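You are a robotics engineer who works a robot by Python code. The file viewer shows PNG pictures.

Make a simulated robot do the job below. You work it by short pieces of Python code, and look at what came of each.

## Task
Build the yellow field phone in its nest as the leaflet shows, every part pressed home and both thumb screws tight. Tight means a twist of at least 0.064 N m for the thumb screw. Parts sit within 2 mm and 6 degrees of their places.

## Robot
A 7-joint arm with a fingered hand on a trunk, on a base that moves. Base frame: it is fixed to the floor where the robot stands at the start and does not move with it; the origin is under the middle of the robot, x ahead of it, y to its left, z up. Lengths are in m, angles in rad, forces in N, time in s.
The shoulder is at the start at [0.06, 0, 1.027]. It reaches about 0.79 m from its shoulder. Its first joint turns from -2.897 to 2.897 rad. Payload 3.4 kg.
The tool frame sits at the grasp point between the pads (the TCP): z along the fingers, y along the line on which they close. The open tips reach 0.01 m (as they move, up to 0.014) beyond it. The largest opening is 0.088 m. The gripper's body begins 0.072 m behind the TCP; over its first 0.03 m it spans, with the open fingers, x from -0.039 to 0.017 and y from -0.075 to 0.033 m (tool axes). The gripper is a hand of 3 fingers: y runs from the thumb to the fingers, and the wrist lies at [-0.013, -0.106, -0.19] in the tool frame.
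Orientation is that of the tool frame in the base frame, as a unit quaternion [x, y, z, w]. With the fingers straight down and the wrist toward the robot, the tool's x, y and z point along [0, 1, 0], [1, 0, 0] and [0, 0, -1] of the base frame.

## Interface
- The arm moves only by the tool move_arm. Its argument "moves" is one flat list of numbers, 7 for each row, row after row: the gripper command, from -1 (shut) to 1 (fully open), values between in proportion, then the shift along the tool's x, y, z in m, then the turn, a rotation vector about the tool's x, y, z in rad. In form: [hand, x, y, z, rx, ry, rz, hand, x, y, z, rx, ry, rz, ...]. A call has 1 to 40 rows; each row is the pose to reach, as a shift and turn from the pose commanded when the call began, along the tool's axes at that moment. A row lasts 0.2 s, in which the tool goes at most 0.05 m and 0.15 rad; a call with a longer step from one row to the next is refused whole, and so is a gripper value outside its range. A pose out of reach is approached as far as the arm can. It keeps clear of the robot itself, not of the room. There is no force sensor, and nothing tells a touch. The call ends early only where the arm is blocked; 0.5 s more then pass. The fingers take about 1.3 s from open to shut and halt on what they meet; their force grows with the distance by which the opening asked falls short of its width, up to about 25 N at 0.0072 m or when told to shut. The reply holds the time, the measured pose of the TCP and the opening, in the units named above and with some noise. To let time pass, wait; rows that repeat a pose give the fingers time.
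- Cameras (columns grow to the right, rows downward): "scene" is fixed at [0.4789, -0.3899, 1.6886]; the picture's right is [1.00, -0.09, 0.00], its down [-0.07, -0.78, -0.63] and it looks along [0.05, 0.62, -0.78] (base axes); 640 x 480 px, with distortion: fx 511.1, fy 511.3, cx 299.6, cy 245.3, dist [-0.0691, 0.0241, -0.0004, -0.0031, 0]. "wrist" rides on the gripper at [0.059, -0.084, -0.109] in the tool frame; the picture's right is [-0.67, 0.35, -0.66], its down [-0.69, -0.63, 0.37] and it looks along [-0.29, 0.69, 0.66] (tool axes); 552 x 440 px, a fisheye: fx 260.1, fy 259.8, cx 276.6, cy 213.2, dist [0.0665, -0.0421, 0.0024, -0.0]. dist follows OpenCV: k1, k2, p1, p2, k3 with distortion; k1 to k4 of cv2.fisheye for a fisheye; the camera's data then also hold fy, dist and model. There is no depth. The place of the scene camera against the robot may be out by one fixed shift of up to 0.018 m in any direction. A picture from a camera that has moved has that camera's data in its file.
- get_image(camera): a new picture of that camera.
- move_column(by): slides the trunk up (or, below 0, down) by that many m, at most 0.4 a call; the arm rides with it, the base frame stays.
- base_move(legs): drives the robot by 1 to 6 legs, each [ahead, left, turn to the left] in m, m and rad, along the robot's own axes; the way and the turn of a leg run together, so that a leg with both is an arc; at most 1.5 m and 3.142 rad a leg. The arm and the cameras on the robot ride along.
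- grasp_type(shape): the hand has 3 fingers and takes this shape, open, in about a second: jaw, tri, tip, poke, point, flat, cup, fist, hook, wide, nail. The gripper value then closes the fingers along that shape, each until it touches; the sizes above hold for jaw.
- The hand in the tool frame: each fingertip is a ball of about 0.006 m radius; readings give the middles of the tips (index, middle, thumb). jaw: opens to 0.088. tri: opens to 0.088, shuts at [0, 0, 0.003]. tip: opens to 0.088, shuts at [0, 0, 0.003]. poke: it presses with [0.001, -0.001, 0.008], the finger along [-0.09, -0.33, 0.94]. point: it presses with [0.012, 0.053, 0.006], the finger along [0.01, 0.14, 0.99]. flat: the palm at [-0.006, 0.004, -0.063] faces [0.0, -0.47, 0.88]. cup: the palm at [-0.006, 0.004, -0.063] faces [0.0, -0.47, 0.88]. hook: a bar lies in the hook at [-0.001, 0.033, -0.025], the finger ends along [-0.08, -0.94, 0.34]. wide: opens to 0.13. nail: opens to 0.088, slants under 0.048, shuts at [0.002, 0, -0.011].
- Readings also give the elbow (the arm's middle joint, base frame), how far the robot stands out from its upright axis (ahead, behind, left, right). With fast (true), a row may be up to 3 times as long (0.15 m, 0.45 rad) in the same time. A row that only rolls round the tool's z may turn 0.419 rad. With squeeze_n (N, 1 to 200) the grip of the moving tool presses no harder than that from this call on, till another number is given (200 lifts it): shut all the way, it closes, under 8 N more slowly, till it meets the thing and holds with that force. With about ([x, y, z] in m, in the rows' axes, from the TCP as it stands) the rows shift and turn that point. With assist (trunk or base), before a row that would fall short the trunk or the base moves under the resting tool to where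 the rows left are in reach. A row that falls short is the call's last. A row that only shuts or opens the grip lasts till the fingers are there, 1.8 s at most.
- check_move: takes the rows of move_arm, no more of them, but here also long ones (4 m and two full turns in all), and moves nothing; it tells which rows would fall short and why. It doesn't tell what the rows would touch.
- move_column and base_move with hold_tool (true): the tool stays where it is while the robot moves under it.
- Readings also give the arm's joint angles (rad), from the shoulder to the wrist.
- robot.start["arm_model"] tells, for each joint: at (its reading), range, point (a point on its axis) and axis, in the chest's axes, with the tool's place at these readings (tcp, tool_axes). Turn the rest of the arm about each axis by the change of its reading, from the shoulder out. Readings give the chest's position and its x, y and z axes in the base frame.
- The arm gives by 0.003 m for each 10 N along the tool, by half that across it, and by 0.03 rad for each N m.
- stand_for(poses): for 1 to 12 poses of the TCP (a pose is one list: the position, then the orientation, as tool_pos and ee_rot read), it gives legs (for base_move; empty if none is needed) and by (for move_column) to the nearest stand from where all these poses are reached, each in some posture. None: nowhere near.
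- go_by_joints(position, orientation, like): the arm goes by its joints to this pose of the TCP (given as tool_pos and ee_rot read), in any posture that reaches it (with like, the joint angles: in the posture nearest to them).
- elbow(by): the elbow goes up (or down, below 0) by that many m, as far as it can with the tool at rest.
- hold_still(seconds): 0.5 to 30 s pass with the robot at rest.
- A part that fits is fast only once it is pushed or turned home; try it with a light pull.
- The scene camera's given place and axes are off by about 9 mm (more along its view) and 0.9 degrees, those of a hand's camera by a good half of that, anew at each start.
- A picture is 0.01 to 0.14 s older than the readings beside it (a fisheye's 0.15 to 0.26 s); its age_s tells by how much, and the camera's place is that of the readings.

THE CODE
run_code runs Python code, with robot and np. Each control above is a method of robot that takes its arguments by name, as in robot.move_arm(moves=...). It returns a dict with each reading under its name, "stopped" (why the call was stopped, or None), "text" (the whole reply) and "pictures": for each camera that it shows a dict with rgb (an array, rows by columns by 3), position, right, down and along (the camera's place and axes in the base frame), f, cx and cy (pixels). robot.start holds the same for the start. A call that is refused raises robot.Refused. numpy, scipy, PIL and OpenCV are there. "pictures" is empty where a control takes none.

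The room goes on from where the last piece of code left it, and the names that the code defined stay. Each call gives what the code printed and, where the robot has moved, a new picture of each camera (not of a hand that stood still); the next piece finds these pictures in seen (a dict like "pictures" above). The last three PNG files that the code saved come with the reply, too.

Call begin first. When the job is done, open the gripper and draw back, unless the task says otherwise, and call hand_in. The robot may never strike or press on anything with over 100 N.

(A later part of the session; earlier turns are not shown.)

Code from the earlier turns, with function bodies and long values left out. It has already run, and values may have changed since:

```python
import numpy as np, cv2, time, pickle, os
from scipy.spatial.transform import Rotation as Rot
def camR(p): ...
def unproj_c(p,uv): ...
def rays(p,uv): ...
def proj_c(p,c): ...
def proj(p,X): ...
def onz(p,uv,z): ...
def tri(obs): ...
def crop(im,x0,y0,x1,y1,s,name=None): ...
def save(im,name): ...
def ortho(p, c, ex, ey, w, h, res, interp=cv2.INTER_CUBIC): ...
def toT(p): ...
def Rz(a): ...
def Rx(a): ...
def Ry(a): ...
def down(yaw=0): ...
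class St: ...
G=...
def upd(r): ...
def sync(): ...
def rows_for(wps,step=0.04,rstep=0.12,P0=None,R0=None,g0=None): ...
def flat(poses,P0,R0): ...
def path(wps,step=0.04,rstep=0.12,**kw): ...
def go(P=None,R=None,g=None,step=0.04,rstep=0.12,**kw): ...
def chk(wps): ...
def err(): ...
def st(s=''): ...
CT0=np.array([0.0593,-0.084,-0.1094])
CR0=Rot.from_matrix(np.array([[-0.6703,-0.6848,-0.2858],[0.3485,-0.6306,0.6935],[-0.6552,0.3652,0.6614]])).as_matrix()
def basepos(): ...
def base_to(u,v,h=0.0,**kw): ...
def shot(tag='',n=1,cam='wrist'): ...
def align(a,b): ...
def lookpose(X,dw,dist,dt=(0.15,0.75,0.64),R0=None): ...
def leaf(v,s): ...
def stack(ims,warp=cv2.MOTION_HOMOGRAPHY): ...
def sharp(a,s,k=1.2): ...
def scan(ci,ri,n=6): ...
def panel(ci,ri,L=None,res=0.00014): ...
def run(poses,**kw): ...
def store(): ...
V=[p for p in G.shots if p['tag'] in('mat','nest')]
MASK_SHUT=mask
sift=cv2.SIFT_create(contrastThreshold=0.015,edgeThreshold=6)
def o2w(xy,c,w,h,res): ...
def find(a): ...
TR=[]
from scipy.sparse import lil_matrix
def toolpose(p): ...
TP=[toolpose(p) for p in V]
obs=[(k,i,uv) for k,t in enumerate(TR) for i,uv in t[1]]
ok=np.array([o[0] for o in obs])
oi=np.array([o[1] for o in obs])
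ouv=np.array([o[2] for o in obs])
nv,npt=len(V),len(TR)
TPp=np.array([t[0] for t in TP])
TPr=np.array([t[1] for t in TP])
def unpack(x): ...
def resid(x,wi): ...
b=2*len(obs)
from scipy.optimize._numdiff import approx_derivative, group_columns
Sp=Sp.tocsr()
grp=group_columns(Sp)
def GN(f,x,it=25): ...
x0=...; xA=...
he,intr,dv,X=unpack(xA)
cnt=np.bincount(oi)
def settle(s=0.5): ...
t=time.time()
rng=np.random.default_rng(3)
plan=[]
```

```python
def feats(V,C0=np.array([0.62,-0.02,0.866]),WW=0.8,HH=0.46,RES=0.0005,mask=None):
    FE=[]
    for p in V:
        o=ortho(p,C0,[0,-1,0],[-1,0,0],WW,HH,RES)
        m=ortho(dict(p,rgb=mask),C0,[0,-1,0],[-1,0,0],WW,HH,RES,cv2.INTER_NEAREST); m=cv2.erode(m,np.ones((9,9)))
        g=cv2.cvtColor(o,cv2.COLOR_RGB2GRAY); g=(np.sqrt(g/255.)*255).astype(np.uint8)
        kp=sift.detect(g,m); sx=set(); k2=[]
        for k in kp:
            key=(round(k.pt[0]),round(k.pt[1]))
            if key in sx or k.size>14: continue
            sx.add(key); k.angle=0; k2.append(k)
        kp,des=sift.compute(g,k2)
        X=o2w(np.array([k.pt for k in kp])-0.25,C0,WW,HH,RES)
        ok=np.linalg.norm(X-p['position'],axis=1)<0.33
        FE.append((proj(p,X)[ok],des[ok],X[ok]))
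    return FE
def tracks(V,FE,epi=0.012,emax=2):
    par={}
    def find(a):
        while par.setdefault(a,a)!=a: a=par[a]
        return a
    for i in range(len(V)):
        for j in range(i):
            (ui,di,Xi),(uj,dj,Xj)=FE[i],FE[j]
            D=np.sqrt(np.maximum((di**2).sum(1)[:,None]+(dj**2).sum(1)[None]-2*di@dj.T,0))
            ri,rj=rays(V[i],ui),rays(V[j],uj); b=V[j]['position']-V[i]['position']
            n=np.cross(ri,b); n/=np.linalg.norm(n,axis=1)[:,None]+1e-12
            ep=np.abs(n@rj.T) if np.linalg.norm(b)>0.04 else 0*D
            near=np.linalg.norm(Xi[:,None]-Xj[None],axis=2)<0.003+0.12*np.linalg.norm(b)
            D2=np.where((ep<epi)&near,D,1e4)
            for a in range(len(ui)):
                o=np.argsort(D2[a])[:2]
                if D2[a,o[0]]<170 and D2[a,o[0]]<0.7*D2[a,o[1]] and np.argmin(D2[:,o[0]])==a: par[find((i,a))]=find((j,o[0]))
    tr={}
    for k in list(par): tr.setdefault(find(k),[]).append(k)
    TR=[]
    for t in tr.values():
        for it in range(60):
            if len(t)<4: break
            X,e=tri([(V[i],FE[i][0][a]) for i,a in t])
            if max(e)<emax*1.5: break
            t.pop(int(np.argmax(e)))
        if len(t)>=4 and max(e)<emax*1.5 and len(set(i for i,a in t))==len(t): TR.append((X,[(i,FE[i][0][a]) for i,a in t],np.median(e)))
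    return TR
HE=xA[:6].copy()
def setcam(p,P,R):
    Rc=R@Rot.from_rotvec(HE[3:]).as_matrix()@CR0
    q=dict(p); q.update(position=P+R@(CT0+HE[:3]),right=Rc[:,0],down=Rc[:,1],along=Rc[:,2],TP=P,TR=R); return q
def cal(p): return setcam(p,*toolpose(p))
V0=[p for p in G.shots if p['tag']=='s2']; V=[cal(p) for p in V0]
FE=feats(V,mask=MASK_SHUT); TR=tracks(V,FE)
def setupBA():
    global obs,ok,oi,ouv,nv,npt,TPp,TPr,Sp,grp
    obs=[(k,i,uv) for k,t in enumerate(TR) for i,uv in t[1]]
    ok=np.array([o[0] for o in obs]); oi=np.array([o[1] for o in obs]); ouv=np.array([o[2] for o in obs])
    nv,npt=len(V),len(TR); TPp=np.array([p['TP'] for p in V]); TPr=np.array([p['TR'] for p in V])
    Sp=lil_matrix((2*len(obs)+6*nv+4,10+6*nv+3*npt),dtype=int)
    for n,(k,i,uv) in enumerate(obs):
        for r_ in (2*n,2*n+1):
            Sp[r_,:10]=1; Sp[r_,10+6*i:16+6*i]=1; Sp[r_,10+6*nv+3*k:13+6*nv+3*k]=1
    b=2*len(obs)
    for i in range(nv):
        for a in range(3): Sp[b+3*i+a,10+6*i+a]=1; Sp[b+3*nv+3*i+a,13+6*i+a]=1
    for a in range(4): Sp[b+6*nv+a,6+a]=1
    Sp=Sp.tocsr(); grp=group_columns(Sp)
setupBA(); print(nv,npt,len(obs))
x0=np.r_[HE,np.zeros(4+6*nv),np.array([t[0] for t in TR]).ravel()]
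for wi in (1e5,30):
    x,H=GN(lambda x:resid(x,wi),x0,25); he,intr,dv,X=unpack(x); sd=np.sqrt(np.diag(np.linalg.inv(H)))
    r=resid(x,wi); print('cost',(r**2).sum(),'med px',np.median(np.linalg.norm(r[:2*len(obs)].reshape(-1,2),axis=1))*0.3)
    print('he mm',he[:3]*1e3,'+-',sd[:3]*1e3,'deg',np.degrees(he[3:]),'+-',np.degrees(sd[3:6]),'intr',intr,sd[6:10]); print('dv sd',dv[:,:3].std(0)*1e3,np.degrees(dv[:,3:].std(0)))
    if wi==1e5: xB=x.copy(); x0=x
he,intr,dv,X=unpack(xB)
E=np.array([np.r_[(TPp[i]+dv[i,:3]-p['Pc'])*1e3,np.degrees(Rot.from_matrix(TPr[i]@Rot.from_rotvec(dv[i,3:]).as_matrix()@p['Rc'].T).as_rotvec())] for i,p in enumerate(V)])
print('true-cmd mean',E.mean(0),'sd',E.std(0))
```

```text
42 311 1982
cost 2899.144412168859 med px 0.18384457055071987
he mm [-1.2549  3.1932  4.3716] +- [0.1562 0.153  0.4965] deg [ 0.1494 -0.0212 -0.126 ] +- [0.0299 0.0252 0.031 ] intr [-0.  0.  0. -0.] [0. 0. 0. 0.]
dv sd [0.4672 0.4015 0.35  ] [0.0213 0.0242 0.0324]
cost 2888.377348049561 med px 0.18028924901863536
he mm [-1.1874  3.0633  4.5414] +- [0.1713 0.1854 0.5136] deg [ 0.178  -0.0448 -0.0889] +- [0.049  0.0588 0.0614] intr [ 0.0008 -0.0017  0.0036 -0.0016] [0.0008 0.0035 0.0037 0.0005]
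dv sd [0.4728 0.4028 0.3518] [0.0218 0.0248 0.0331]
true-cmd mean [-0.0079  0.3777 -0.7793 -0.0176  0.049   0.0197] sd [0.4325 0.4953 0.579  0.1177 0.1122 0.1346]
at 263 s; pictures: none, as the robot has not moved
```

```python
HE=xB[:6].copy(); he,intr,dv,LX=unpack(xB)
VS=[setcam(p,TPp[i]+dv[i,:3],TPr[i]@Rot.from_rotvec(dv[i,3:]).as_matrix()) for i,p in enumerate(V)]
for p in VS: p['mask']=MASK_SHUT
def vis(p,X,r=0.012):
    X=np.array(X); pts=X+np.array([[0,0,0],[r,r,0],[r,-r,0],[-r,r,0],[-r,-r,0]]); uv=proj(p,pts)
    if (uv<0).any() or (uv[:,0]>551).any() or (uv[:,1]>439).any(): return False
    return (p['mask'][uv[:,1].astype(int),uv[:,0].astype(int)]>0).all()
def best(Vs,X,n=6,r=0.012):
    L=[p for p in Vs if vis(p,X,r)]; L.sort(key=lambda p:np.linalg.norm(p['position']-X)); return L[:n]
def top(p,c,w,h,res): return ortho(p,c,[0,-1,0],[-1,0,0],w,h,res)
def sweep(Vs,c,w,h,zs,res=0.0004):
    sc=[]
    for z in zs:
        A=[]
        for p in Vs:
            g=top(p,[c[0],c[1],z],w,h,res).astype(np.float32); g=np.sqrt(g+5); g=cv2.GaussianBlur(g,(0,0),1)-cv2.GaussianBlur(g,(0,0),4); A.append(g/(g.std()+1e-6))
        sc.append((np.mean(A,0)**2).mean())
    sc=np.array(sc); i=int(np.argmax(sc)); return zs[i],sc[i]
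PARTS=dict(purple=(0.706,-0.054),keypad=(0.706,-0.132),screwA=(0.706,-0.21),copper=(0.704,-0.288),sim=(0.667,-0.262),speaker=(0.64,-0.058),antenna=(0.63,-0.132),silver=(0.602,-0.191),mic=(0.617,-0.246),screwB=(0.63,-0.286),battery=(0.56,-0.054),brass=(0.56,-0.132),display=(0.56,-0.287),ear=(0.51,-0.182),blue=(0.497,-0.239),camera=(0.49,-0.054))
tiles=[]
for n,c in PARTS.items():
    big=n in('keypad','battery','display','antenna'); w=0.066 if big else 0.036
    L=best(VS,np.r_[c,0.87],10,0.4*w); z,s=sweep(L,c,w,w,np.arange(0.855,0.892,0.0003))
    print(n,len(L),round(z,4),round(s,2))
    a=np.mean([top(p,[c[0],c[1],z],w,w,w/280) for p in L],0); a=np.clip(sharp(a,3,0.8)*1.4,0,255).astype(np.uint8).copy()
    cv2.putText(a,n,(3,15),0,0.5,(255,255,0)); tiles.append(a)
save(np.vstack([np.hstack(tiles[i:i+4]) for i in range(0,16,4)]),'a.png')
for c in [(0.4575,-0.0275),(0.4575,-0.317),(0.735,-0.025),(0.735,-0.315),(0.63,-0.209),(0.56,-0.209)]:
    L=best(VS,np.r_[c,0.86],10); print(c,sweep(L,c,0.02,0.02,np.arange(0.85,0.89,0.0003)))
```

```text
purple 10 0.8697 0.82
keypad 10 0.8694 0.89
screwA 10 0.8733 0.72
copper 10 0.8694 0.56
sim 10 0.855 0.83
speaker 10 0.8676 0.66
antenna 10 0.8712 0.83
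silver 10 0.8574 0.91
mic 10 0.8577 0.72
screwB 10 0.8733 0.64
battery 10 0.8715 0.73
brass 10 0.87 0.6
display 10 0.8697 0.71
ear 10 0.858 0.68
blue 10 0.8586 0.72
camera 10 0.8748 0.66
(0.4575, -0.0275) (np.float64(0.8538999999999995), np.float32(0.6911423))
(0.4575, -0.317) (np.float64(0.8535999999999996), np.float32(0.67059314))
(0.735, -0.025) (np.float64(0.8541999999999995), np.float32(0.8051058))
(0.735, -0.315) (np.float64(0.8538999999999995), np.float32(0.7336322))
(0.63, -0.209) (np.float64(0.8652999999999983), np.float32(0.6510104))
(0.56, -0.209) (np.float64(0.8649999999999983), np.float32(0.6337184))
at 263 s; pictures: a.png
```

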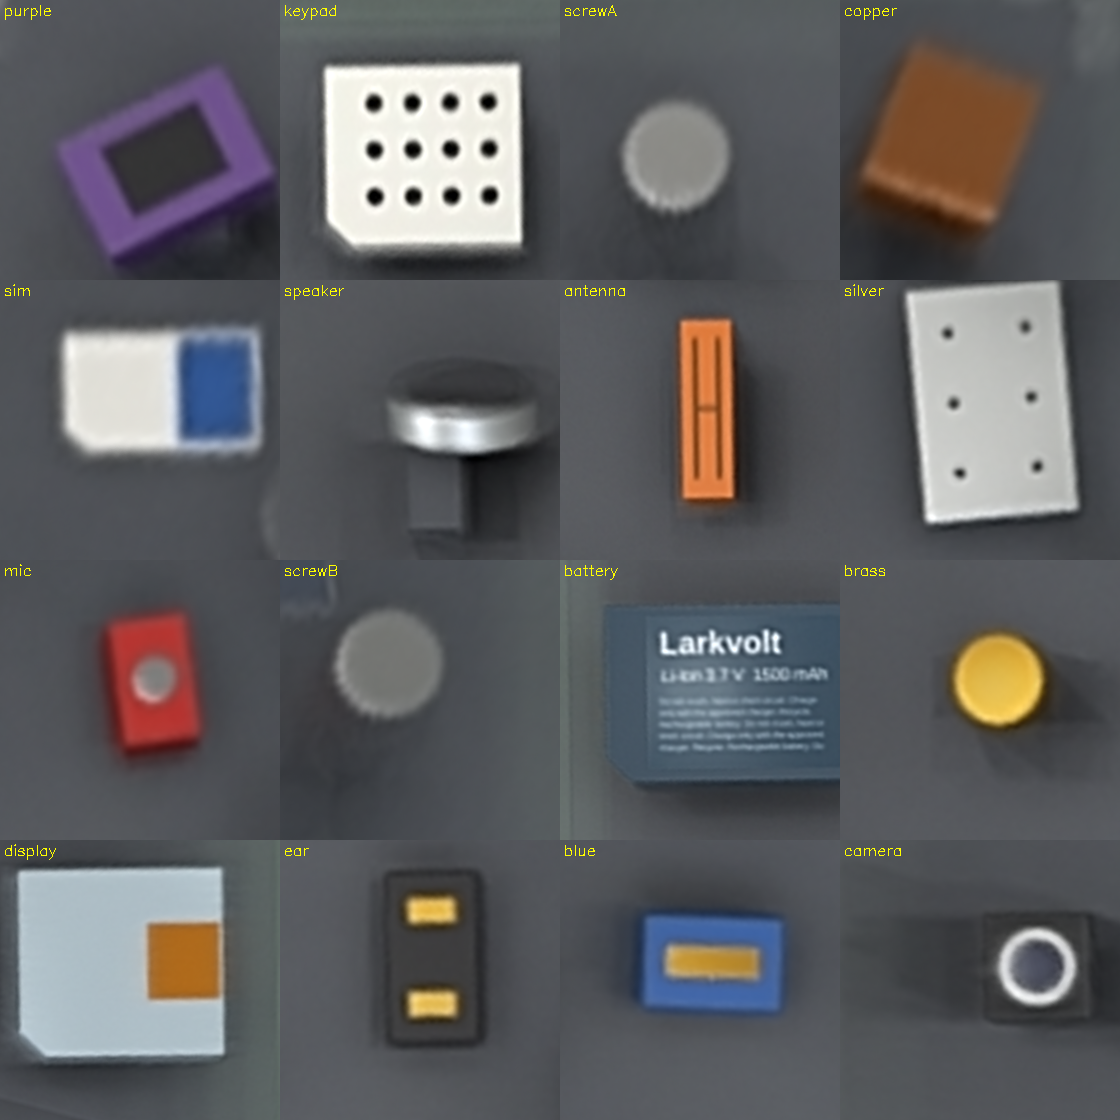

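```python
def persp(p,X,size,n=200):
    X=np.array(X,float); d=X-p['position']; d/=np.linalg.norm(d)
    ex=np.cross(d,[0,0,1.]); ex/=np.linalg.norm(ex); ey=np.cross(d,ex)
    return ortho(p,X,ex,ey,size,size,size/n),ex,ey,d
def gam(a,g=0.7): return (np.clip(np.asarray(a,float)/255*1.15,0,1)**g*255).astype(np.uint8)
def sides(Vs,X,size=0.04,k=6,n=200,dmax=0.3):
    L=[p for p in best(Vs,np.array(X),99,size*0.3) if np.linalg.norm(p['position']-X)<dmax]
    D=np.array([(X-p['position'])/np.linalg.norm(X-p['position']) for p in L]); sel=[0]
    while len(sel)<min(k,len(L)): sel.append(int(np.argmin((D@D[sel].T).max(1))))
    sel.sort(key=lambda i:np.arctan2(D[i,1],D[i,0])); out=[]
    for i in sel:
        a=gam(persp(L[i],X,size,n)[0]); cv2.putText(a,'az%d el%d'%(np.degrees(np.arctan2(D[i,1],D[i,0])),np.degrees(np.arcsin(-D[i,2]))),(3,13),0,0.45,(255,255,0)); out.append(a)
    while len(out)<k: out.append(out[0]*0)
    return np.hstack(out)
save(np.vstack([sides(VS,np.array(c)) for c in [(0.703,-0.057,0.864),(0.706,-0.288,0.864),(0.638,-0.06,0.863),(0.704,-0.21,0.865),(0.49,-0.06,0.866)]]),'a.png')
```

```text
at 263 s; pictures: a.png
```

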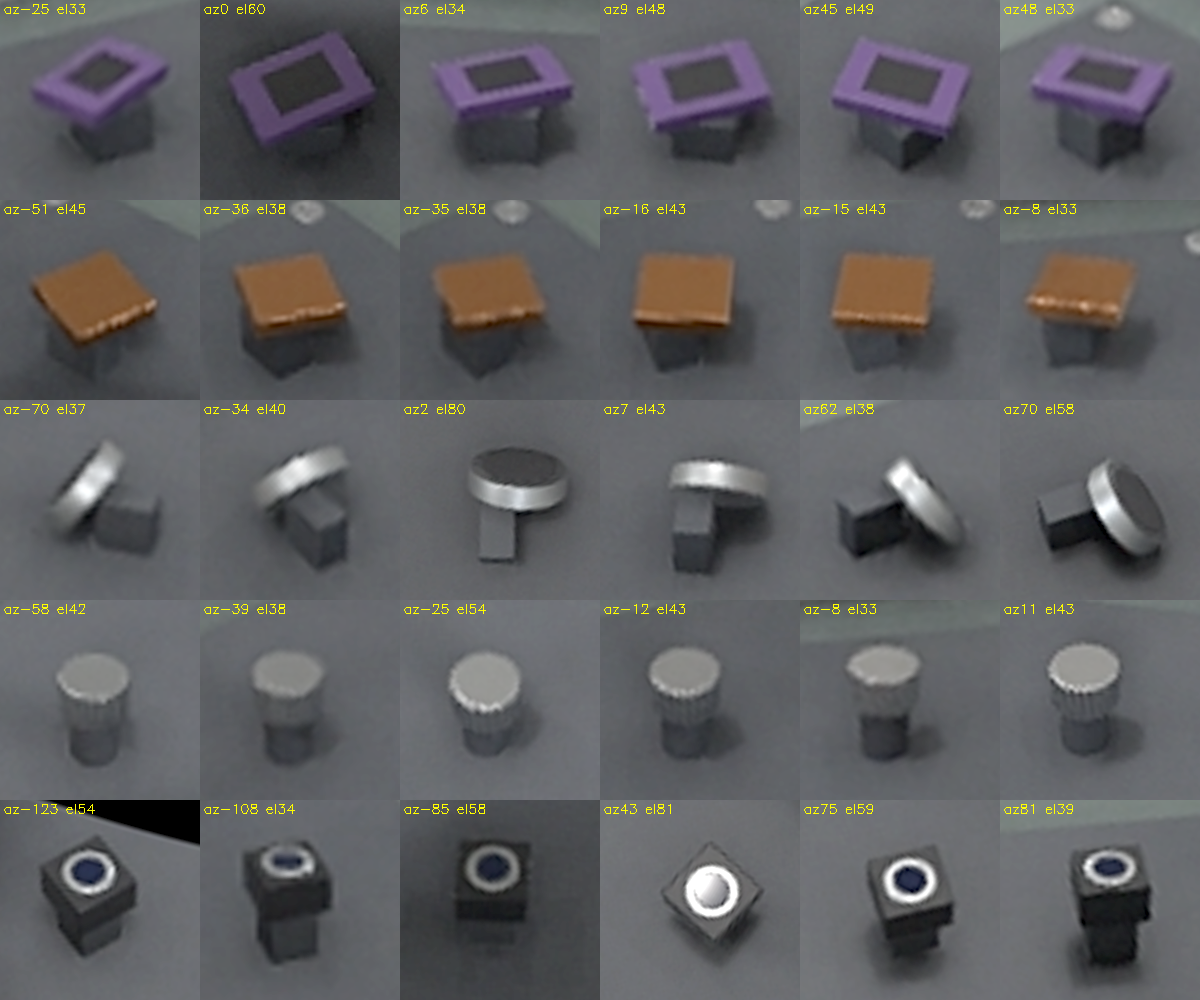

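```python
go([0.56,-0.1,0.98],down(0))
base_to(0.09,0.27)
plan=[]
for i,(cu,cv_) in enumerate([(0.46,0.33),(0.45,0.43),(0.46,0.52),(0.55,0.52),(0.55,0.43),(0.56,0.33),(0.65,0.33),(0.65,0.43),(0.65,0.52),(0.71,0.47)]):
    for yaw,tx,ty in [(-40,0,0),(rng.uniform(0,15),rng.uniform(-20,20),rng.uniform(5,30)),(65 if cv_<0.5 else -65,0,0)][::(1 if i%2==0 else -1)]:
        R=Rx(tx)@Ry(ty)@down(yaw); P=np.array([cu,cv_,0])-R@CT0; P[2]=0.925
        plan.append((P,R))
go([0.55,0.25,0.95])
for P,R in plan:
    c=chk([(P,R)])
    if not c.startswith('every row'): print('skip',P,c[:80]); continue
    go(P,R); settle(0.6); shot('s3')
st(); store()
```

```text
base [ 0.094  0.275 -0.003]
skip [0.7992 0.5211 0.925 ] would fall short: row 5 (row 5: the arm is stretched; short by 0.033 m and 0.384
skip [0.7525 0.4597 0.925 ] would fall short: row 3 (row 3: the arm is stretched; short by 0.004 m and 0.035
 P [0.7364 0.3724 0.9241] err mm [ 0.1  1.9 -0.9] deg [-0.36  0.01 -0.04] gap 0.0 q [ 0.02  1.03  0.62  1.1  -1.29  1.08  1.58]
at 342 s; pictures: scene, wrist
```

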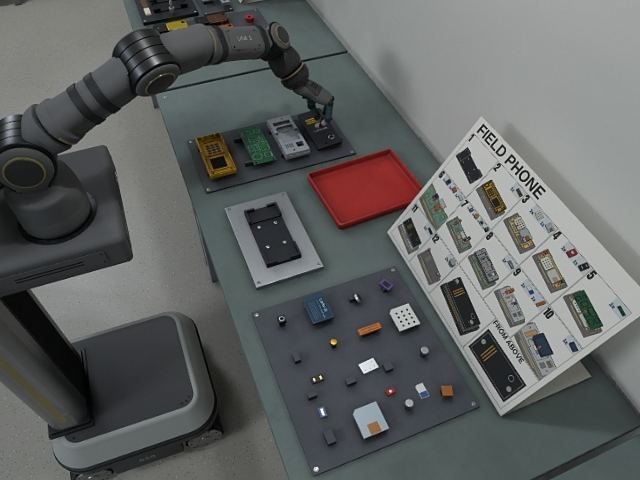

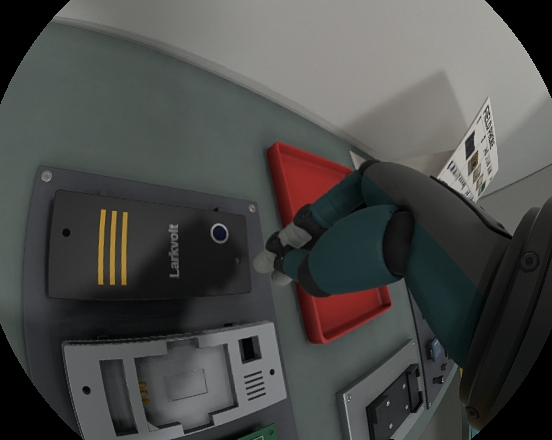

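```python
V3=[cal(p) for p in G.shots if p['tag']=='s3']
FE3=feats(V3,C0=np.array([0.62,0.33,0.872]),WW=0.56,HH=0.42,mask=MASK_SHUT)
V2=V; FE2=FE; TR2=TR
TR3=tracks(V3,FE3); print(len(TR3))
V=V2+V3; TR=TR2+[(t[0],[(i+len(V2),uv) for i,uv in t[1]],t[2]) for t in TR3]
setupBA()
x0=np.r_[HE,np.zeros(4+6*nv),np.array([t[0] for t in TR]).ravel()]
x,H=GN(lambda x:resid(x,1e5),x0,25); he,intr,dv,X=unpack(x); sd=np.sqrt(np.diag(np.linalg.inv(H)))
print('he mm',he[:3]*1e3,'+-',sd[:3]*1e3,'deg',np.degrees(he[3:]),'dv sd',dv[:,:3].std(0)*1e3,np.degrees(dv[:,3:].std(0)), np.bincount(oi)[len(V2):])
HE=he.copy(); LX=X
VS=[setcam(p,TPp[i]+dv[i,:3],TPr[i]@Rot.from_rotvec(dv[i,3:]).as_matrix()) for i,p in enumerate(V)]
for p in VS: p['mask']=MASK_SHUT
def topm(Vs,c,w,h,res,pw=6,nmax=14):
    acc=0; ws=0; c=np.array(c,float)
    nx=int(round(w/res)); ny=int(round(h/res))
    XX=o2w(np.stack(np.meshgrid(np.arange(nx),np.arange(ny)),-1).reshape(-1,2),c,w,h,res)
    for p in sorted(Vs,key=lambda p:np.linalg.norm(p['position']-c))[:nmax]:
        m=top(dict(p,rgb=cv2.GaussianBlur(cv2.erode(p['mask'],np.ones((9,9))),(0,0),3)),c,w,h,res)/255.
        d=XX-p['position']; r=np.linalg.norm(d,axis=1); wt=((-d[:,2]/r)**pw*(0.15/r)**2).reshape(ny,nx)*m**2
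        acc=acc+top(p,c,w,h,res)*wt[...,None]; ws=ws+wt
    return acc/(ws[...,None]+1e-9)
def grid(a,c,w,h,res,step=0.01):
    a=np.ascontiguousarray(a); ny,nx=a.shape[:2]
    for v in np.arange(np.ceil((c[1]-w/2)/step),np.floor((c[1]+w/2)/step)+1)*step:
        x=int(round((c[1]-v)/res+(nx-1)/2)); cv2.line(a,(x,0),(x,6),(255,255,0)); 
        if round(v/step)%2==0: cv2.putText(a,'%d'%round(v*1000),(x-12,18),0,0.38,(255,255,0))
    for u in np.arange(np.ceil((c[0]-h/2)/step),np.floor((c[0]+h/2)/step)+1)*step:
        y=int(round((c[0]-u)/res+(ny-1)/2)); cv2.line(a,(0,y),(6,y),(255,255,0))
        if round(u/step)%2==0: cv2.putText(a,'%d'%round(u*1000),(8,y+4),0,0.38,(255,255,0))
    return a
for n,c,w,h in [('shell keys',(0.488,0.445),0.04,0.03),('pcb',(0.585,0.425),0.07,0.04),('frame grille',(0.652,0.378),0.02,0.02),('frame hole',(0.665,0.485),0.014,0.014),('cover',(0.75,0.46),0.03,0.04),('nest screws',(0.535,0.15),0.07,0.05),('plate',(0.48,0.046),0.02,0.02)]:
    L=best(VS,np.r_[c,0.87],8,0.015); print(n,sweep(L,c,w,h,np.arange(0.85,0.9,0.0003)))
c=[0.617,0.425,0.87]; save(grid(gam(topm(VS,c,0.2,0.36,0.00033)),c,0.2,0.36,0.00033),'a.png')
c=[0.535,0.15,0.86]; save(grid(gam(topm(VS,c,0.25,0.16,0.00025)),c,0.25,0.16,0.00025),'b.png')
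```

```text
362
he mm [-1.1561  3.1375  3.9708] +- [0.1108 0.1114 0.3561] deg [ 0.1324 -0.0351 -0.1268] dv sd [0.4382 0.4064 0.3473] [0.0213 0.0247 0.0329] [ 16 111  51 100  83 115  80  40  99 132  93 106 129 165  93 116 143  23   9  46  85  40 102 105 137 129 128  50]
shell keys (np.float64(0.868299999999998), np.float32(0.90090483))
pcb (np.float64(0.8691999999999979), np.float32(0.82765305))
frame grille (np.float64(0.8802999999999966), np.float32(0.80795205))
frame hole (np.float64(0.8703999999999977), np.float32(0.95218694))
cover (np.float64(0.8706999999999977), np.float32(0.8381788))
nest screws (np.float64(0.8658999999999982), np.float32(0.58694446))
plate (np.float64(0.8610999999999988), np.float32(0.875094))
at 342 s; pictures: a.png, b.png
```

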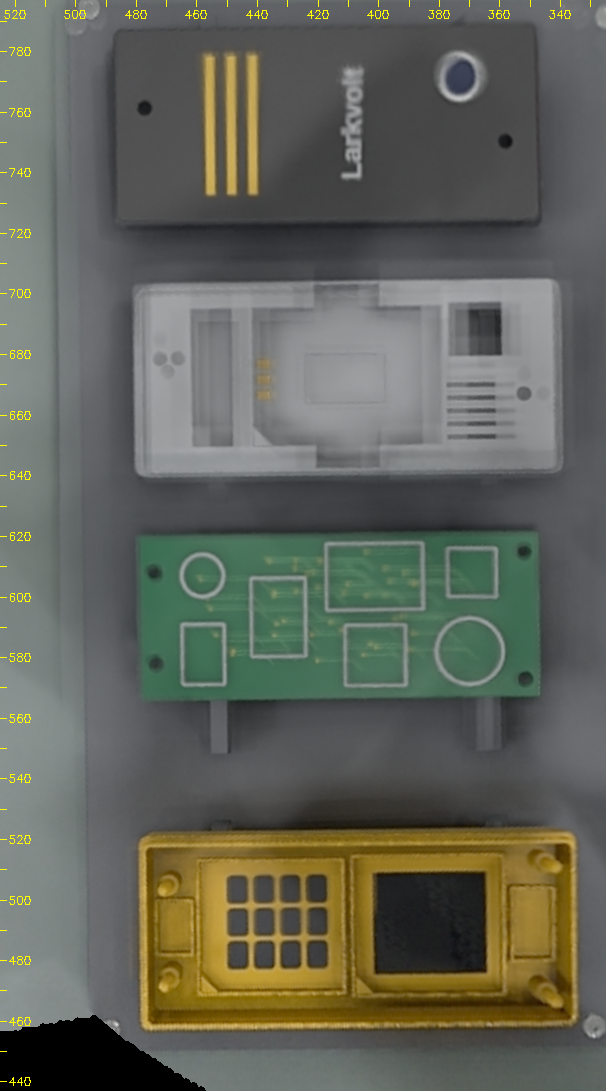

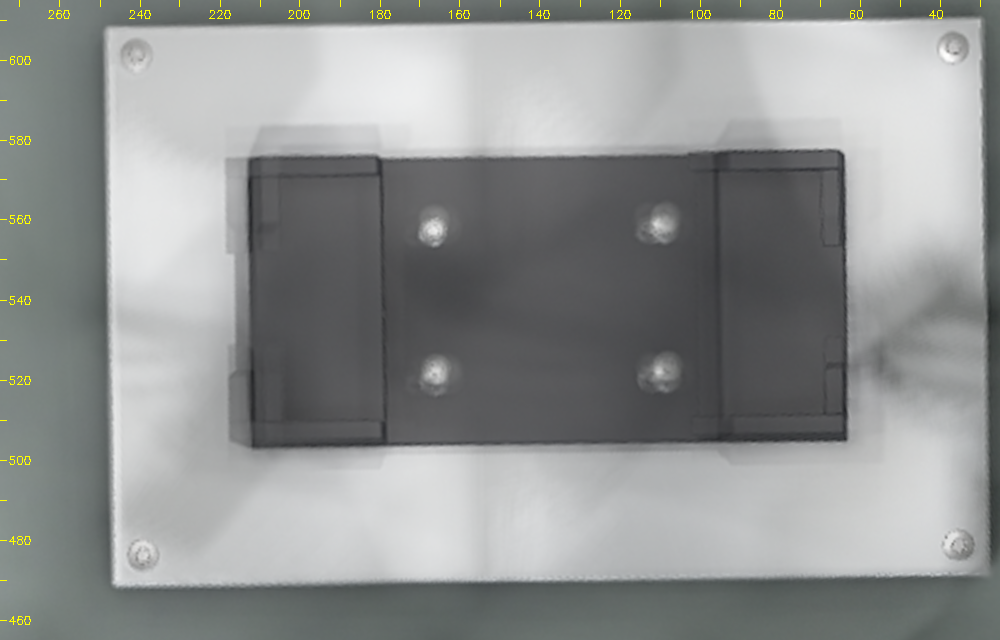

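```python
def perspw(p,X,w,h,res):
    X=np.array(X,float); d=X-p['position']; d/=np.linalg.norm(d)
    ex=np.cross(d,[0,0,1.]); ex/=np.linalg.norm(ex); ey=np.cross(d,ex)
    return ortho(p,X,ex,ey,w,h,res)
def pick(Vs,X,az,el,r=0.03,wd=2.0):
    X=np.array(X); d0=np.array([np.cos(np.radians(el))*np.cos(np.radians(az)),np.cos(np.radians(el))*np.sin(np.radians(az)),-np.sin(np.radians(el))])
    L=best(Vs,X,99,r); return min(L,key=lambda p:np.arccos(d0@(X-p['position'])/np.linalg.norm(X-p['position']))+wd*np.linalg.norm(X-p['position']))
def obl(X,views,w=0.17,h=0.11,res=0.00028,Vs=None):
    out=[]
    for az,el in views:
        p=pick(VS if Vs is None else Vs,X,az,el); a=gam(perspw(p,X,w,h,res)); d=X-p['position']; d/=np.linalg.norm(d)
        cv2.putText(a,'az%d el%d'%(np.degrees(np.arctan2(d[1],d[0])),np.degrees(np.arcsin(-d[2]))),(3,13),0,0.45,(255,255,0)); out.append(a)
    return np.hstack(out)
save(np.vstack([obl(np.array([0.49,0.408,0.873]),[(0,50),(-90,50)]),obl(np.array([0.672,0.41,0.875]),[(0,35),(0,80)]),obl(np.array([0.54,0.138,0.866]),[(0,45),(90,50)])]),'a.png')
save(np.vstack([np.hstack([obl(np.array([0.755,0.415,0.87]),[(0,25)]),obl(np.array([0.594,0.41,0.87]),[(0,40)])])]),'b.png')
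```

```text
at 342 s; pictures: a.png, b.png
```

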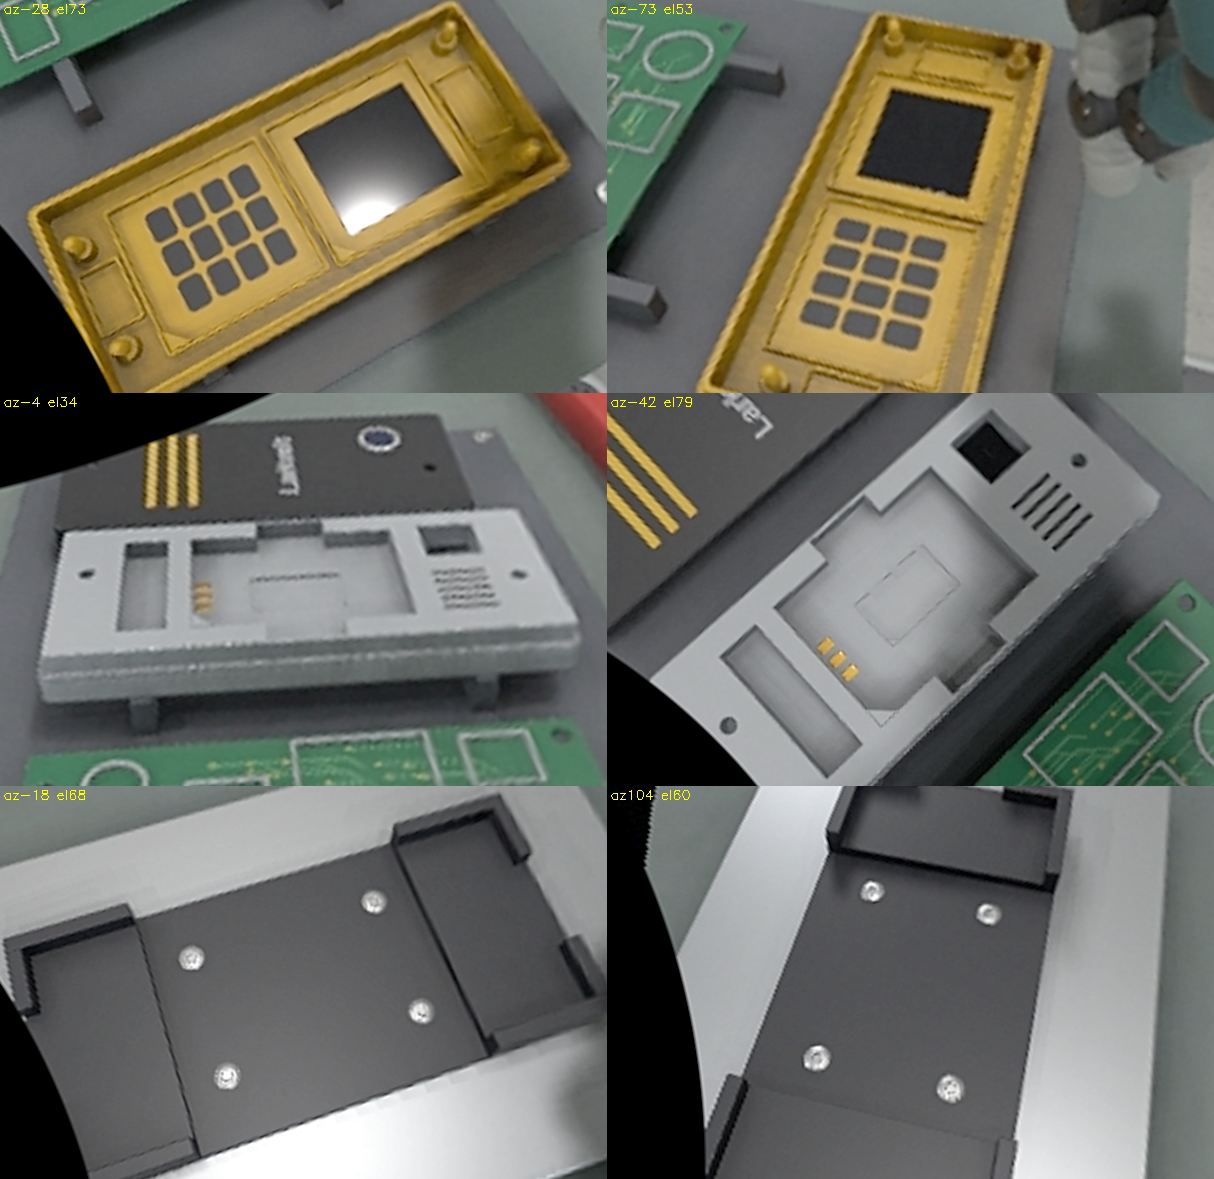

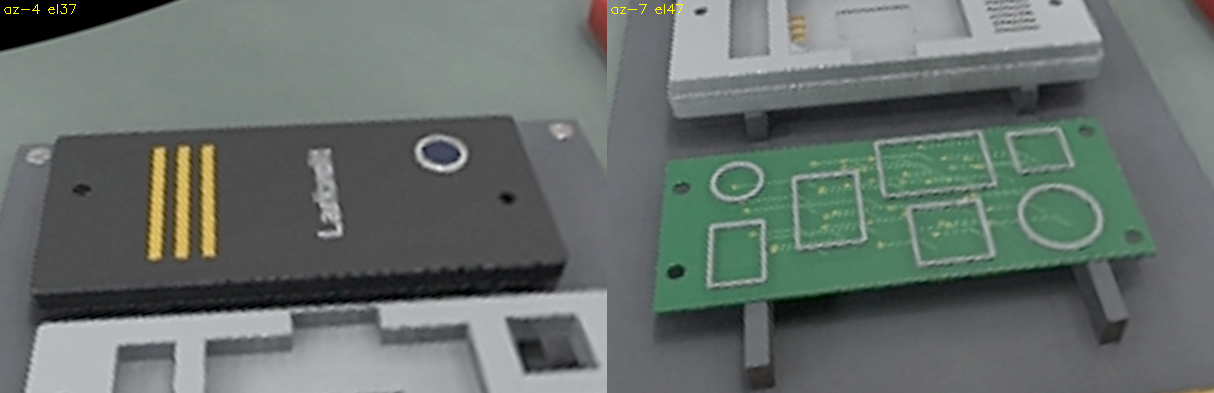

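```python
go([0.70,0.33,0.97],down(0)); go([0.70,0.17,0.93],down(0))
HT={}; ims={}
for sh in ['jaw','tri','tip','nail']:
    r=upd(robot.grasp_type(shape=sh)); G.grip=1.0; HT[sh]=[]
    print(sh)
    for g in [1,0.6,0.3,0.1,-0.1,-0.3,-0.5,-0.65,-0.8,-1]:
        go(g=g); settle(0.5); HT[sh].append((g,G.gap,np.array(G.last['fingertips'])))
        if sh!='tri' or g in (0.3,-0.5): print(g,G.gap,(np.array(G.last['fingertips'])*1000).round(1).tolist())
        if g in (0.1,-0.3,-0.65) : ims[(sh,g)]=shot('hand')
st()
save(np.vstack([np.hstack([gam(crop(ims[(sh,g)]['rgb'],205,175,345,335,3)) for g in (0.1,-0.3,-0.65)]) for sh in ['tip','nail']]),'a.png')
```

```text
jaw
1 0.0857 [[5.0, 49.5, 1.7], [-8.5, 49.6, 2.7], [0.1, -50.0, 1.2]]
0.6 0.0716 [[4.8, 40.6, 3.8], [-9.2, 41.4, 3.0], [0.5, -42.5, 2.7]]
0.3 0.0577 [[4.5, 34.7, 4.1], [-8.2, 34.6, 3.3], [0.4, -34.5, 2.9]]
0.1 0.0475 [[5.0, 29.5, 2.8], [-9.1, 30.1, 3.2], [0.5, -29.0, 2.9]]
-0.1 0.0379 [[5.8, 25.2, 3.8], [-9.7, 25.6, 3.1], [-0.4, -25.8, 3.2]]
-0.3 0.0292 [[5.1, 21.4, 3.5], [-9.3, 20.8, 2.9], [0.2, -22.2, 2.4]]
-0.5 0.0221 [[5.1, 17.2, 3.0], [-9.7, 16.3, 3.9], [-0.2, -16.9, 2.6]]
-0.65 0.0158 [[5.4, 13.8, 2.4], [-9.0, 12.9, 3.0], [-0.5, -14.6, 1.9]]
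-0.8 0.0076 [[5.4, 10.3, 3.3], [-9.2, 10.0, 3.3], [0.4, -11.1, 3.6]]
-1 0.0001 [[5.1, -2.0, 0.2], [-11.3, 1.0, 1.8], [-2.2, 7.7, -2.4]]
tri
0.3 0.058 [[7.0, 35.5, 3.6], [-6.9, 35.4, 2.6], [-0.3, -34.8, 2.4]]
-0.5 0.0211 [[6.4, 16.7, 4.4], [-7.3, 17.4, 3.0], [-0.6, -18.7, 2.7]]
tip
1 0.0879 [[-0.3, 49.2, 2.3], [-7.4, -3.2, -40.2], [-0.1, -50.5, 0.6]]
0.6 0.0712 [[-0.2, 40.6, 2.7], [-7.7, -2.9, -38.7], [-0.8, -42.4, 3.7]]
0.3 0.0595 [[0.5, 34.2, 3.3], [-8.6, -4.0, -38.5], [-0.1, -36.3, 3.7]]
0.1 0.049 [[1.2, 30.1, 3.6], [-8.0, -3.3, -39.2], [0.5, -31.1, 3.1]]
-0.1 0.04 [[0.3, 25.2, 3.3], [-8.5, -2.7, -39.8], [-0.1, -27.3, 3.0]]
-0.3 0.0313 [[-0.5, 20.6, 3.2], [-7.2, -3.5, -39.3], [-0.4, -21.4, 2.4]]
-0.5 0.0205 [[-0.1, 17.1, 2.9], [-8.0, -3.1, -40.0], [0.5, -17.5, 3.3]]
-0.65 0.0154 [[0.2, 12.6, 2.2], [-8.0, -3.1, -40.0], [0.2, -15.1, 2.6]]
-0.8 0.007 [[1.3, 10.3, 3.3], [-7.7, -2.7, -39.9], [0.2, -10.6, 2.7]]
-1 0.0 [[4.8, -15.9, -6.3], [-7.2, -1.4, -45.1], [-4.7, 7.7, -3.4]]
nail
1 0.088 [[0.6, 50.4, 1.2], [-7.9, -2.2, -39.2], [0.3, -49.7, 0.9]]
0.6 0.071 [[0.3, 40.7, 2.8], [-7.9, -3.3, -38.3], [0.1, -41.8, 2.1]]
0.3 0.0572 [[-0.2, 34.1, -4.9], [-8.5, -3.2, -39.8], [-0.6, -35.6, -6.2]]
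0.1 0.0487 [[-0.1, 29.5, -10.5], [-8.5, -3.2, -39.8], [0.1, -31.1, -11.2]]
-0.1 0.0393 [[1.9, 25.2, -10.0], [-8.5, -3.2, -39.8], [0.3, -26.3, -11.2]]
-0.3 0.0311 [[0.1, 20.9, -9.5], [-8.5, -3.2, -39.8], [1.4, -21.7, -11.9]]
-0.5 0.022 [[2.5, 17.2, -10.0], [-8.5, -3.2, -39.8], [1.9, -17.2, -12.2]]
-0.65 0.0135 [[3.9, 13.4, -9.4], [-7.2, -2.9, -38.8], [2.0, -13.9, -11.0]]
-0.8 0.0083 [[1.9, 11.2, -9.8], [-7.2, -2.9, -38.8], [1.5, -11.2, -11.3]]
-1 0.0002 [[3.1, 4.6, -11.0], [-6.6, -2.9, -47.5], [1.9, -4.4, -11.9]]
 P [0.7003 0.1734 0.9302] err mm [0.3 3.4 0.2] deg [-0.04 -0.32  0.15] gap 0.0002 q [ 0.89  0.92  0.93  1.54 -1.09  0.48  0.44]
at 414 s; pictures: scene, wrist, a.png
```

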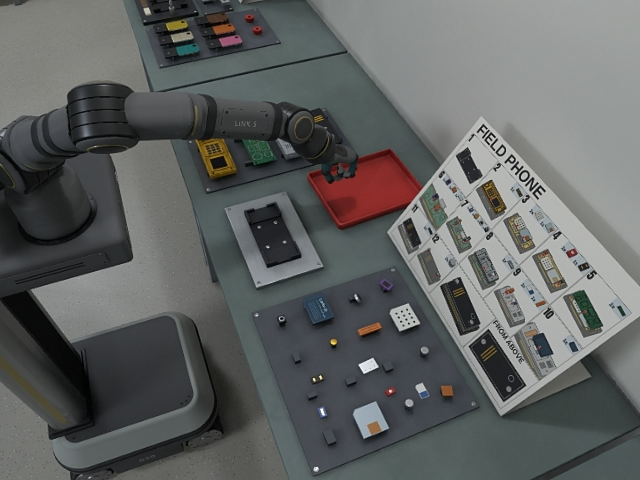

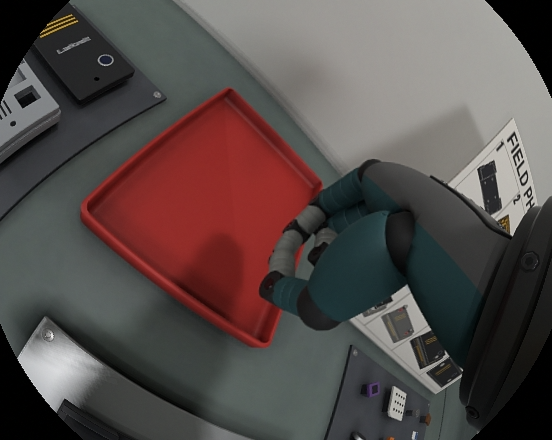

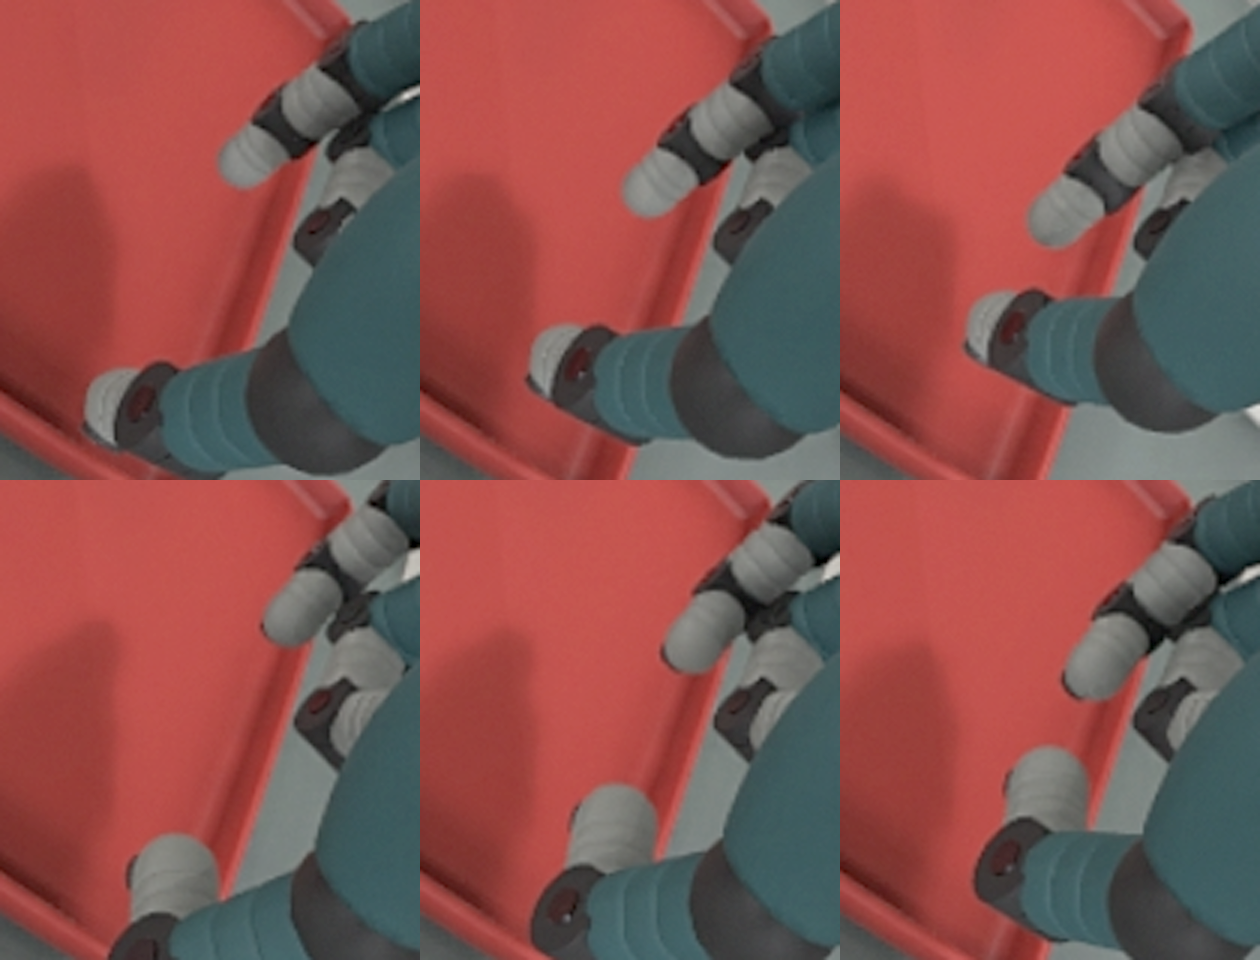

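```python
go(g=-0.5)
lib5=r'''
from scipy.ndimage import map_coordinates
def rect(a,b,cx=0,cy=0,ch=0):
    # a along u, b along v; optional chamfer at the (-u,+v) corner
    P=[(a/2,-b/2),(a/2,b/2)]+([(-a/2+ch,b/2),(-a/2,b/2-ch)] if ch else [(-a/2,b/2)])+[(-a/2,-b/2)]
    return np.array(P)+[cx,cy]
def seg(A,B,n,trim=0.08):
    A=np.array(A,float);B=np.array(B,float); t=np.linspace(trim,1-trim,n)[:,None]; T=(B-A)/np.linalg.norm(B-A)
    return np.c_[A+(B-A)*t,np.tile(T,(n,1)),np.zeros((n,3))]
def loop(P,z,ns,side=0,trim=0.1):
    # side: 0 always seen; +1 only where the outward side faces the camera; -1 only where it faces away
    out=[]
    for i in range(len(P)):
        n=ns[i%len(ns)] if hasattr(ns,'__len__') else ns
        if n==0: continue
        e=seg(np.r_[P[i],z],np.r_[P[(i+1)%len(P)],z],n,trim); e[:,6]=e[:,4]*side; e[:,7]=-e[:,3]*side; out.append(e)
    return np.vstack(out)
def circ(cx,cy,z,r,n=20,side=0):
    a=np.arange(n)*2*np.pi/n; c,s=np.cos(a),np.sin(a); o=np.zeros(n)
    return np.c_[cx+r*c,cy+r*s,o+z,-s,c,o,c*side,s*side,o]
def xf(E,P,R): return np.c_[E[:,:3]@R.T+P,E[:,3:6]@R.T,E[:,6:9]@R.T]
def place(E,u,v,z,yaw):  # mm, deg -> m
    E=xf(E,np.array([u,v,z]),Rz(yaw)); E[:,:3]/=1000; return E
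def blur(p):
    if p.get('_b') is None: p['_b']=cv2.GaussianBlur(np.sqrt(p['rgb'].astype(np.float32)+8)*16,(0,0),0.6)
    return p['_b']
def findedges(p,E,r,gmin=2.0):
    uv=proj(p,E[:,:3]); t=proj(p,E[:,:3]+E[:,3:6]*1e-4)-uv; t/=np.linalg.norm(t,axis=1)[:,None]+1e-12; n=np.c_[-t[:,1],t[:,0]]
    d=p['position']-E[:,:3]; d/=np.linalg.norm(d,axis=1)[:,None]
    f=(E[:,6:9]*d).sum(1); ok=(f>0.0)|(np.abs(E[:,6:9]).sum(1)==0)
    ok&=(uv[:,0]>4)&(uv[:,1]>4)&(uv[:,0]<p['rgb'].shape[1]-5)&(uv[:,1]<p['rgb'].shape[0]-5)
    if p.get('mask') is not None:
        ok&=p['mask'][np.clip(uv[:,1],0,p['mask'].shape[0]-1).astype(int),np.clip(uv[:,0],0,p['mask'].shape[1]-1).astype(int)]>0
    s=np.arange(-r-0.75,r+0.76,0.25); prof=0
    for a in (-1.2,-0.4,0.4,1.2):
        q=(uv[:,None]+n[:,None]*s[None,:,None]+t[:,None]*a).astype(np.float32)
        prof=prof+cv2.remap(blur(p),q[...,0],q[...,1],cv2.INTER_CUBIC)/4
    g=np.linalg.norm(prof[:,4:]-prof[:,:-4],axis=2); s=s[2:-2]
    pk=(g[:,1:-1]>=g[:,:-2])&(g[:,1:-1]>=g[:,2:])
    sc=np.where(pk,np.sqrt(g[:,1:-1])*np.exp(-0.5*(s[1:-1]/(0.8*r))**2),0); i=sc.argmax(1)+1; k=np.arange(len(i))
    a,b,c=g[k,i-1],g[k,i],g[k,i+1]; off=s[i]+0.25*0.5*(a-c)/np.minimum(a-2*b+c,-1e-6)
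    ok&=(sc.max(1)>0)&(b>gmin)
    return ok,uv+n*off[:,None],n,np.minimum(b/12,1)
def efit(views,fn,x0,sig,rs=(3,2,1.5,1.2,1.2),camfn=None,verbose=True,names=None):
    x0=np.array(x0,float); sig=np.array(sig,float); x=x0.copy(); fr=np.where(sig>0)[0]
    cam=(lambda x,p:p) if camfn is None else camfn
    for p in views: blur(p)
    for r in rs:
        E=fn(x); D=[findedges(cam(x,p),E,r) for p in views]
        def res(x):
            E=fn(x); return np.concatenate([((proj(cam(x,p),E[ok,:3])-uv[ok])*n[ok]).sum(1) for p,(ok,uv,n,w) in zip(views,D)])
        w0=np.concatenate([w[ok] for ok,uv,n,w in D])
        for it in range(3):
            e=res(x); J=np.stack([(res(x+np.eye(len(x))[k]*0.01)-e)/0.01 for k in fr],1)
            w=w0/(1+(e/(0.25*r+0.05))**2)/0.35**2
            H=J.T@(J*w[:,None])+np.diag(1/sig[fr]**2); x[fr]-=np.linalg.solve(H,J.T@(w*e)+(x-x0)[fr]/sig[fr]**2)
    e=res(x); sd=np.zeros(len(x)); sd[fr]=np.sqrt(np.diag(np.linalg.inv(H)))
    G.fit=dict(n=len(e),med=np.median(np.abs(e)),inl=(np.abs(e)<0.4).mean(),sd=sd)
    if verbose: print(' '.join('%s=%.2f'%(a,b) for a,b in zip(names.split() if names else range(len(x)),x)),'| n %d med %.2f inl %.2f maxsd %.2f'%(len(e),G.fit['med'],G.fit['inl'],sd.max()))
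    return x
def gam(a,g=0.7): return (np.clip(np.asarray(a,float)/255*1.15,0,1)**g*255).astype(np.uint8)
def overlay(p,X,Es,w=0.05,h=0.04,res=0.0001,cols=((255,0,255),(0,255,255),(255,255,0),(0,255,0))):
    X=np.array(X,float); d=X-p['position']; L=np.linalg.norm(d); d/=L
    ex=np.cross(d,[0,0,1.]) if abs(d[2])<0.97 else np.cross(d,[1.,0,0])*-1*np.sign(-d[2]); ex/=np.linalg.norm(ex); ey=np.cross(d,ex)
    a=gam(ortho(p,X,ex,ey,w,h,res)); ny,nx=a.shape[:2]
    for E,col in zip(Es,cols):
        v=E[:,:3]-p['position']; f=-(E[:,6:9]*v).sum(1); ok=(f>0)|(np.abs(E[:,6:9]).sum(1)==0)
        q=v/(v@d)[:,None]*L
        for x,y in zip((q@ex/res+(nx-1)/2)[ok],(q@ey/res+(ny-1)/2)[ok]): cv2.circle(a,(int(x*8),int(y*8)),10,col,-1,cv2.LINE_AA,3)
    return a
'''
open('lib5.py','w').write(lib5); exec(lib5)
NV=best(VS,np.array([0.54,0.138,0.86]),14,0.02)
def plate(x): return place(loop(rect(x[4],x[5]),0,[50,32],-1,0.03),*x[:4])
xp=efit(NV,plate,[539.7,138,860,0.65,140,220],[5,5,5,2,5,5],names='u v z yaw a b')
def nestm(x):
    a,b,zt,zl,zm,ai,bi,lb=x[:8]; E=[]
    for s in (1,-1):
        for t in (1,-1):
            e=seg((s*a/2,t*lb,zt),(s*a/2,t*b/2,zt),10); E.append(e)
            E.append(seg((s*ai/2,t*lb,zt),(s*ai/2,t*bi/2,zt),8))
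            E.append(seg((s*a/2,t*b/2,zt),(s*14,t*b/2,zt),7)); E.append(seg((s*ai/2,t*bi/2,zt),(s*14,t*bi/2,zt),5))
        e=seg((s*a/2,-lb,zm),(s*a/2,lb,zm),20); e[:,6]=-s; E.append(e)
        e=seg((s*a/2,-b/2,0),(s*a/2,b/2,0),30); e[:,6]=s; E.append(e)
        e=seg((-ai/2,s*lb,zl),(ai/2,s*lb,zl),15); E.append(e)
    return place(np.vstack(E),x[8],x[9],xp[2],xp[3])
xn=efit(NV,nestm,[71,149,14,8,4,62.6,140.6,42,xp[0],xp[1]],[3]*10,rs=(4,3,2,1.5,1.2,1.2),names='a b zt zl zm ai bi lb u v')
X=np.array([0.54,0.138,0.866])
save(np.hstack([overlay(pick(VS,X,az,el),X,[nestm(xn)],0.17,0.13,0.00027) for az,el in [(0,45),(-60,50)]]),'a.png')
```

```text
u=539.45 v=138.36 z=860.90 yaw=0.67 a=138.97 b=219.11 | n 1431 med 0.22 inl 0.78 maxsd 0.05
a=71.70 b=149.67 zt=13.85 zl=7.70 zm=3.83 ai=63.05 bi=140.98 lb=40.28 u=539.54 v=138.31 | n 2266 med 0.25 inl 0.69 maxsd 0.06
at 415 s; pictures: scene, wrist, a.png
```

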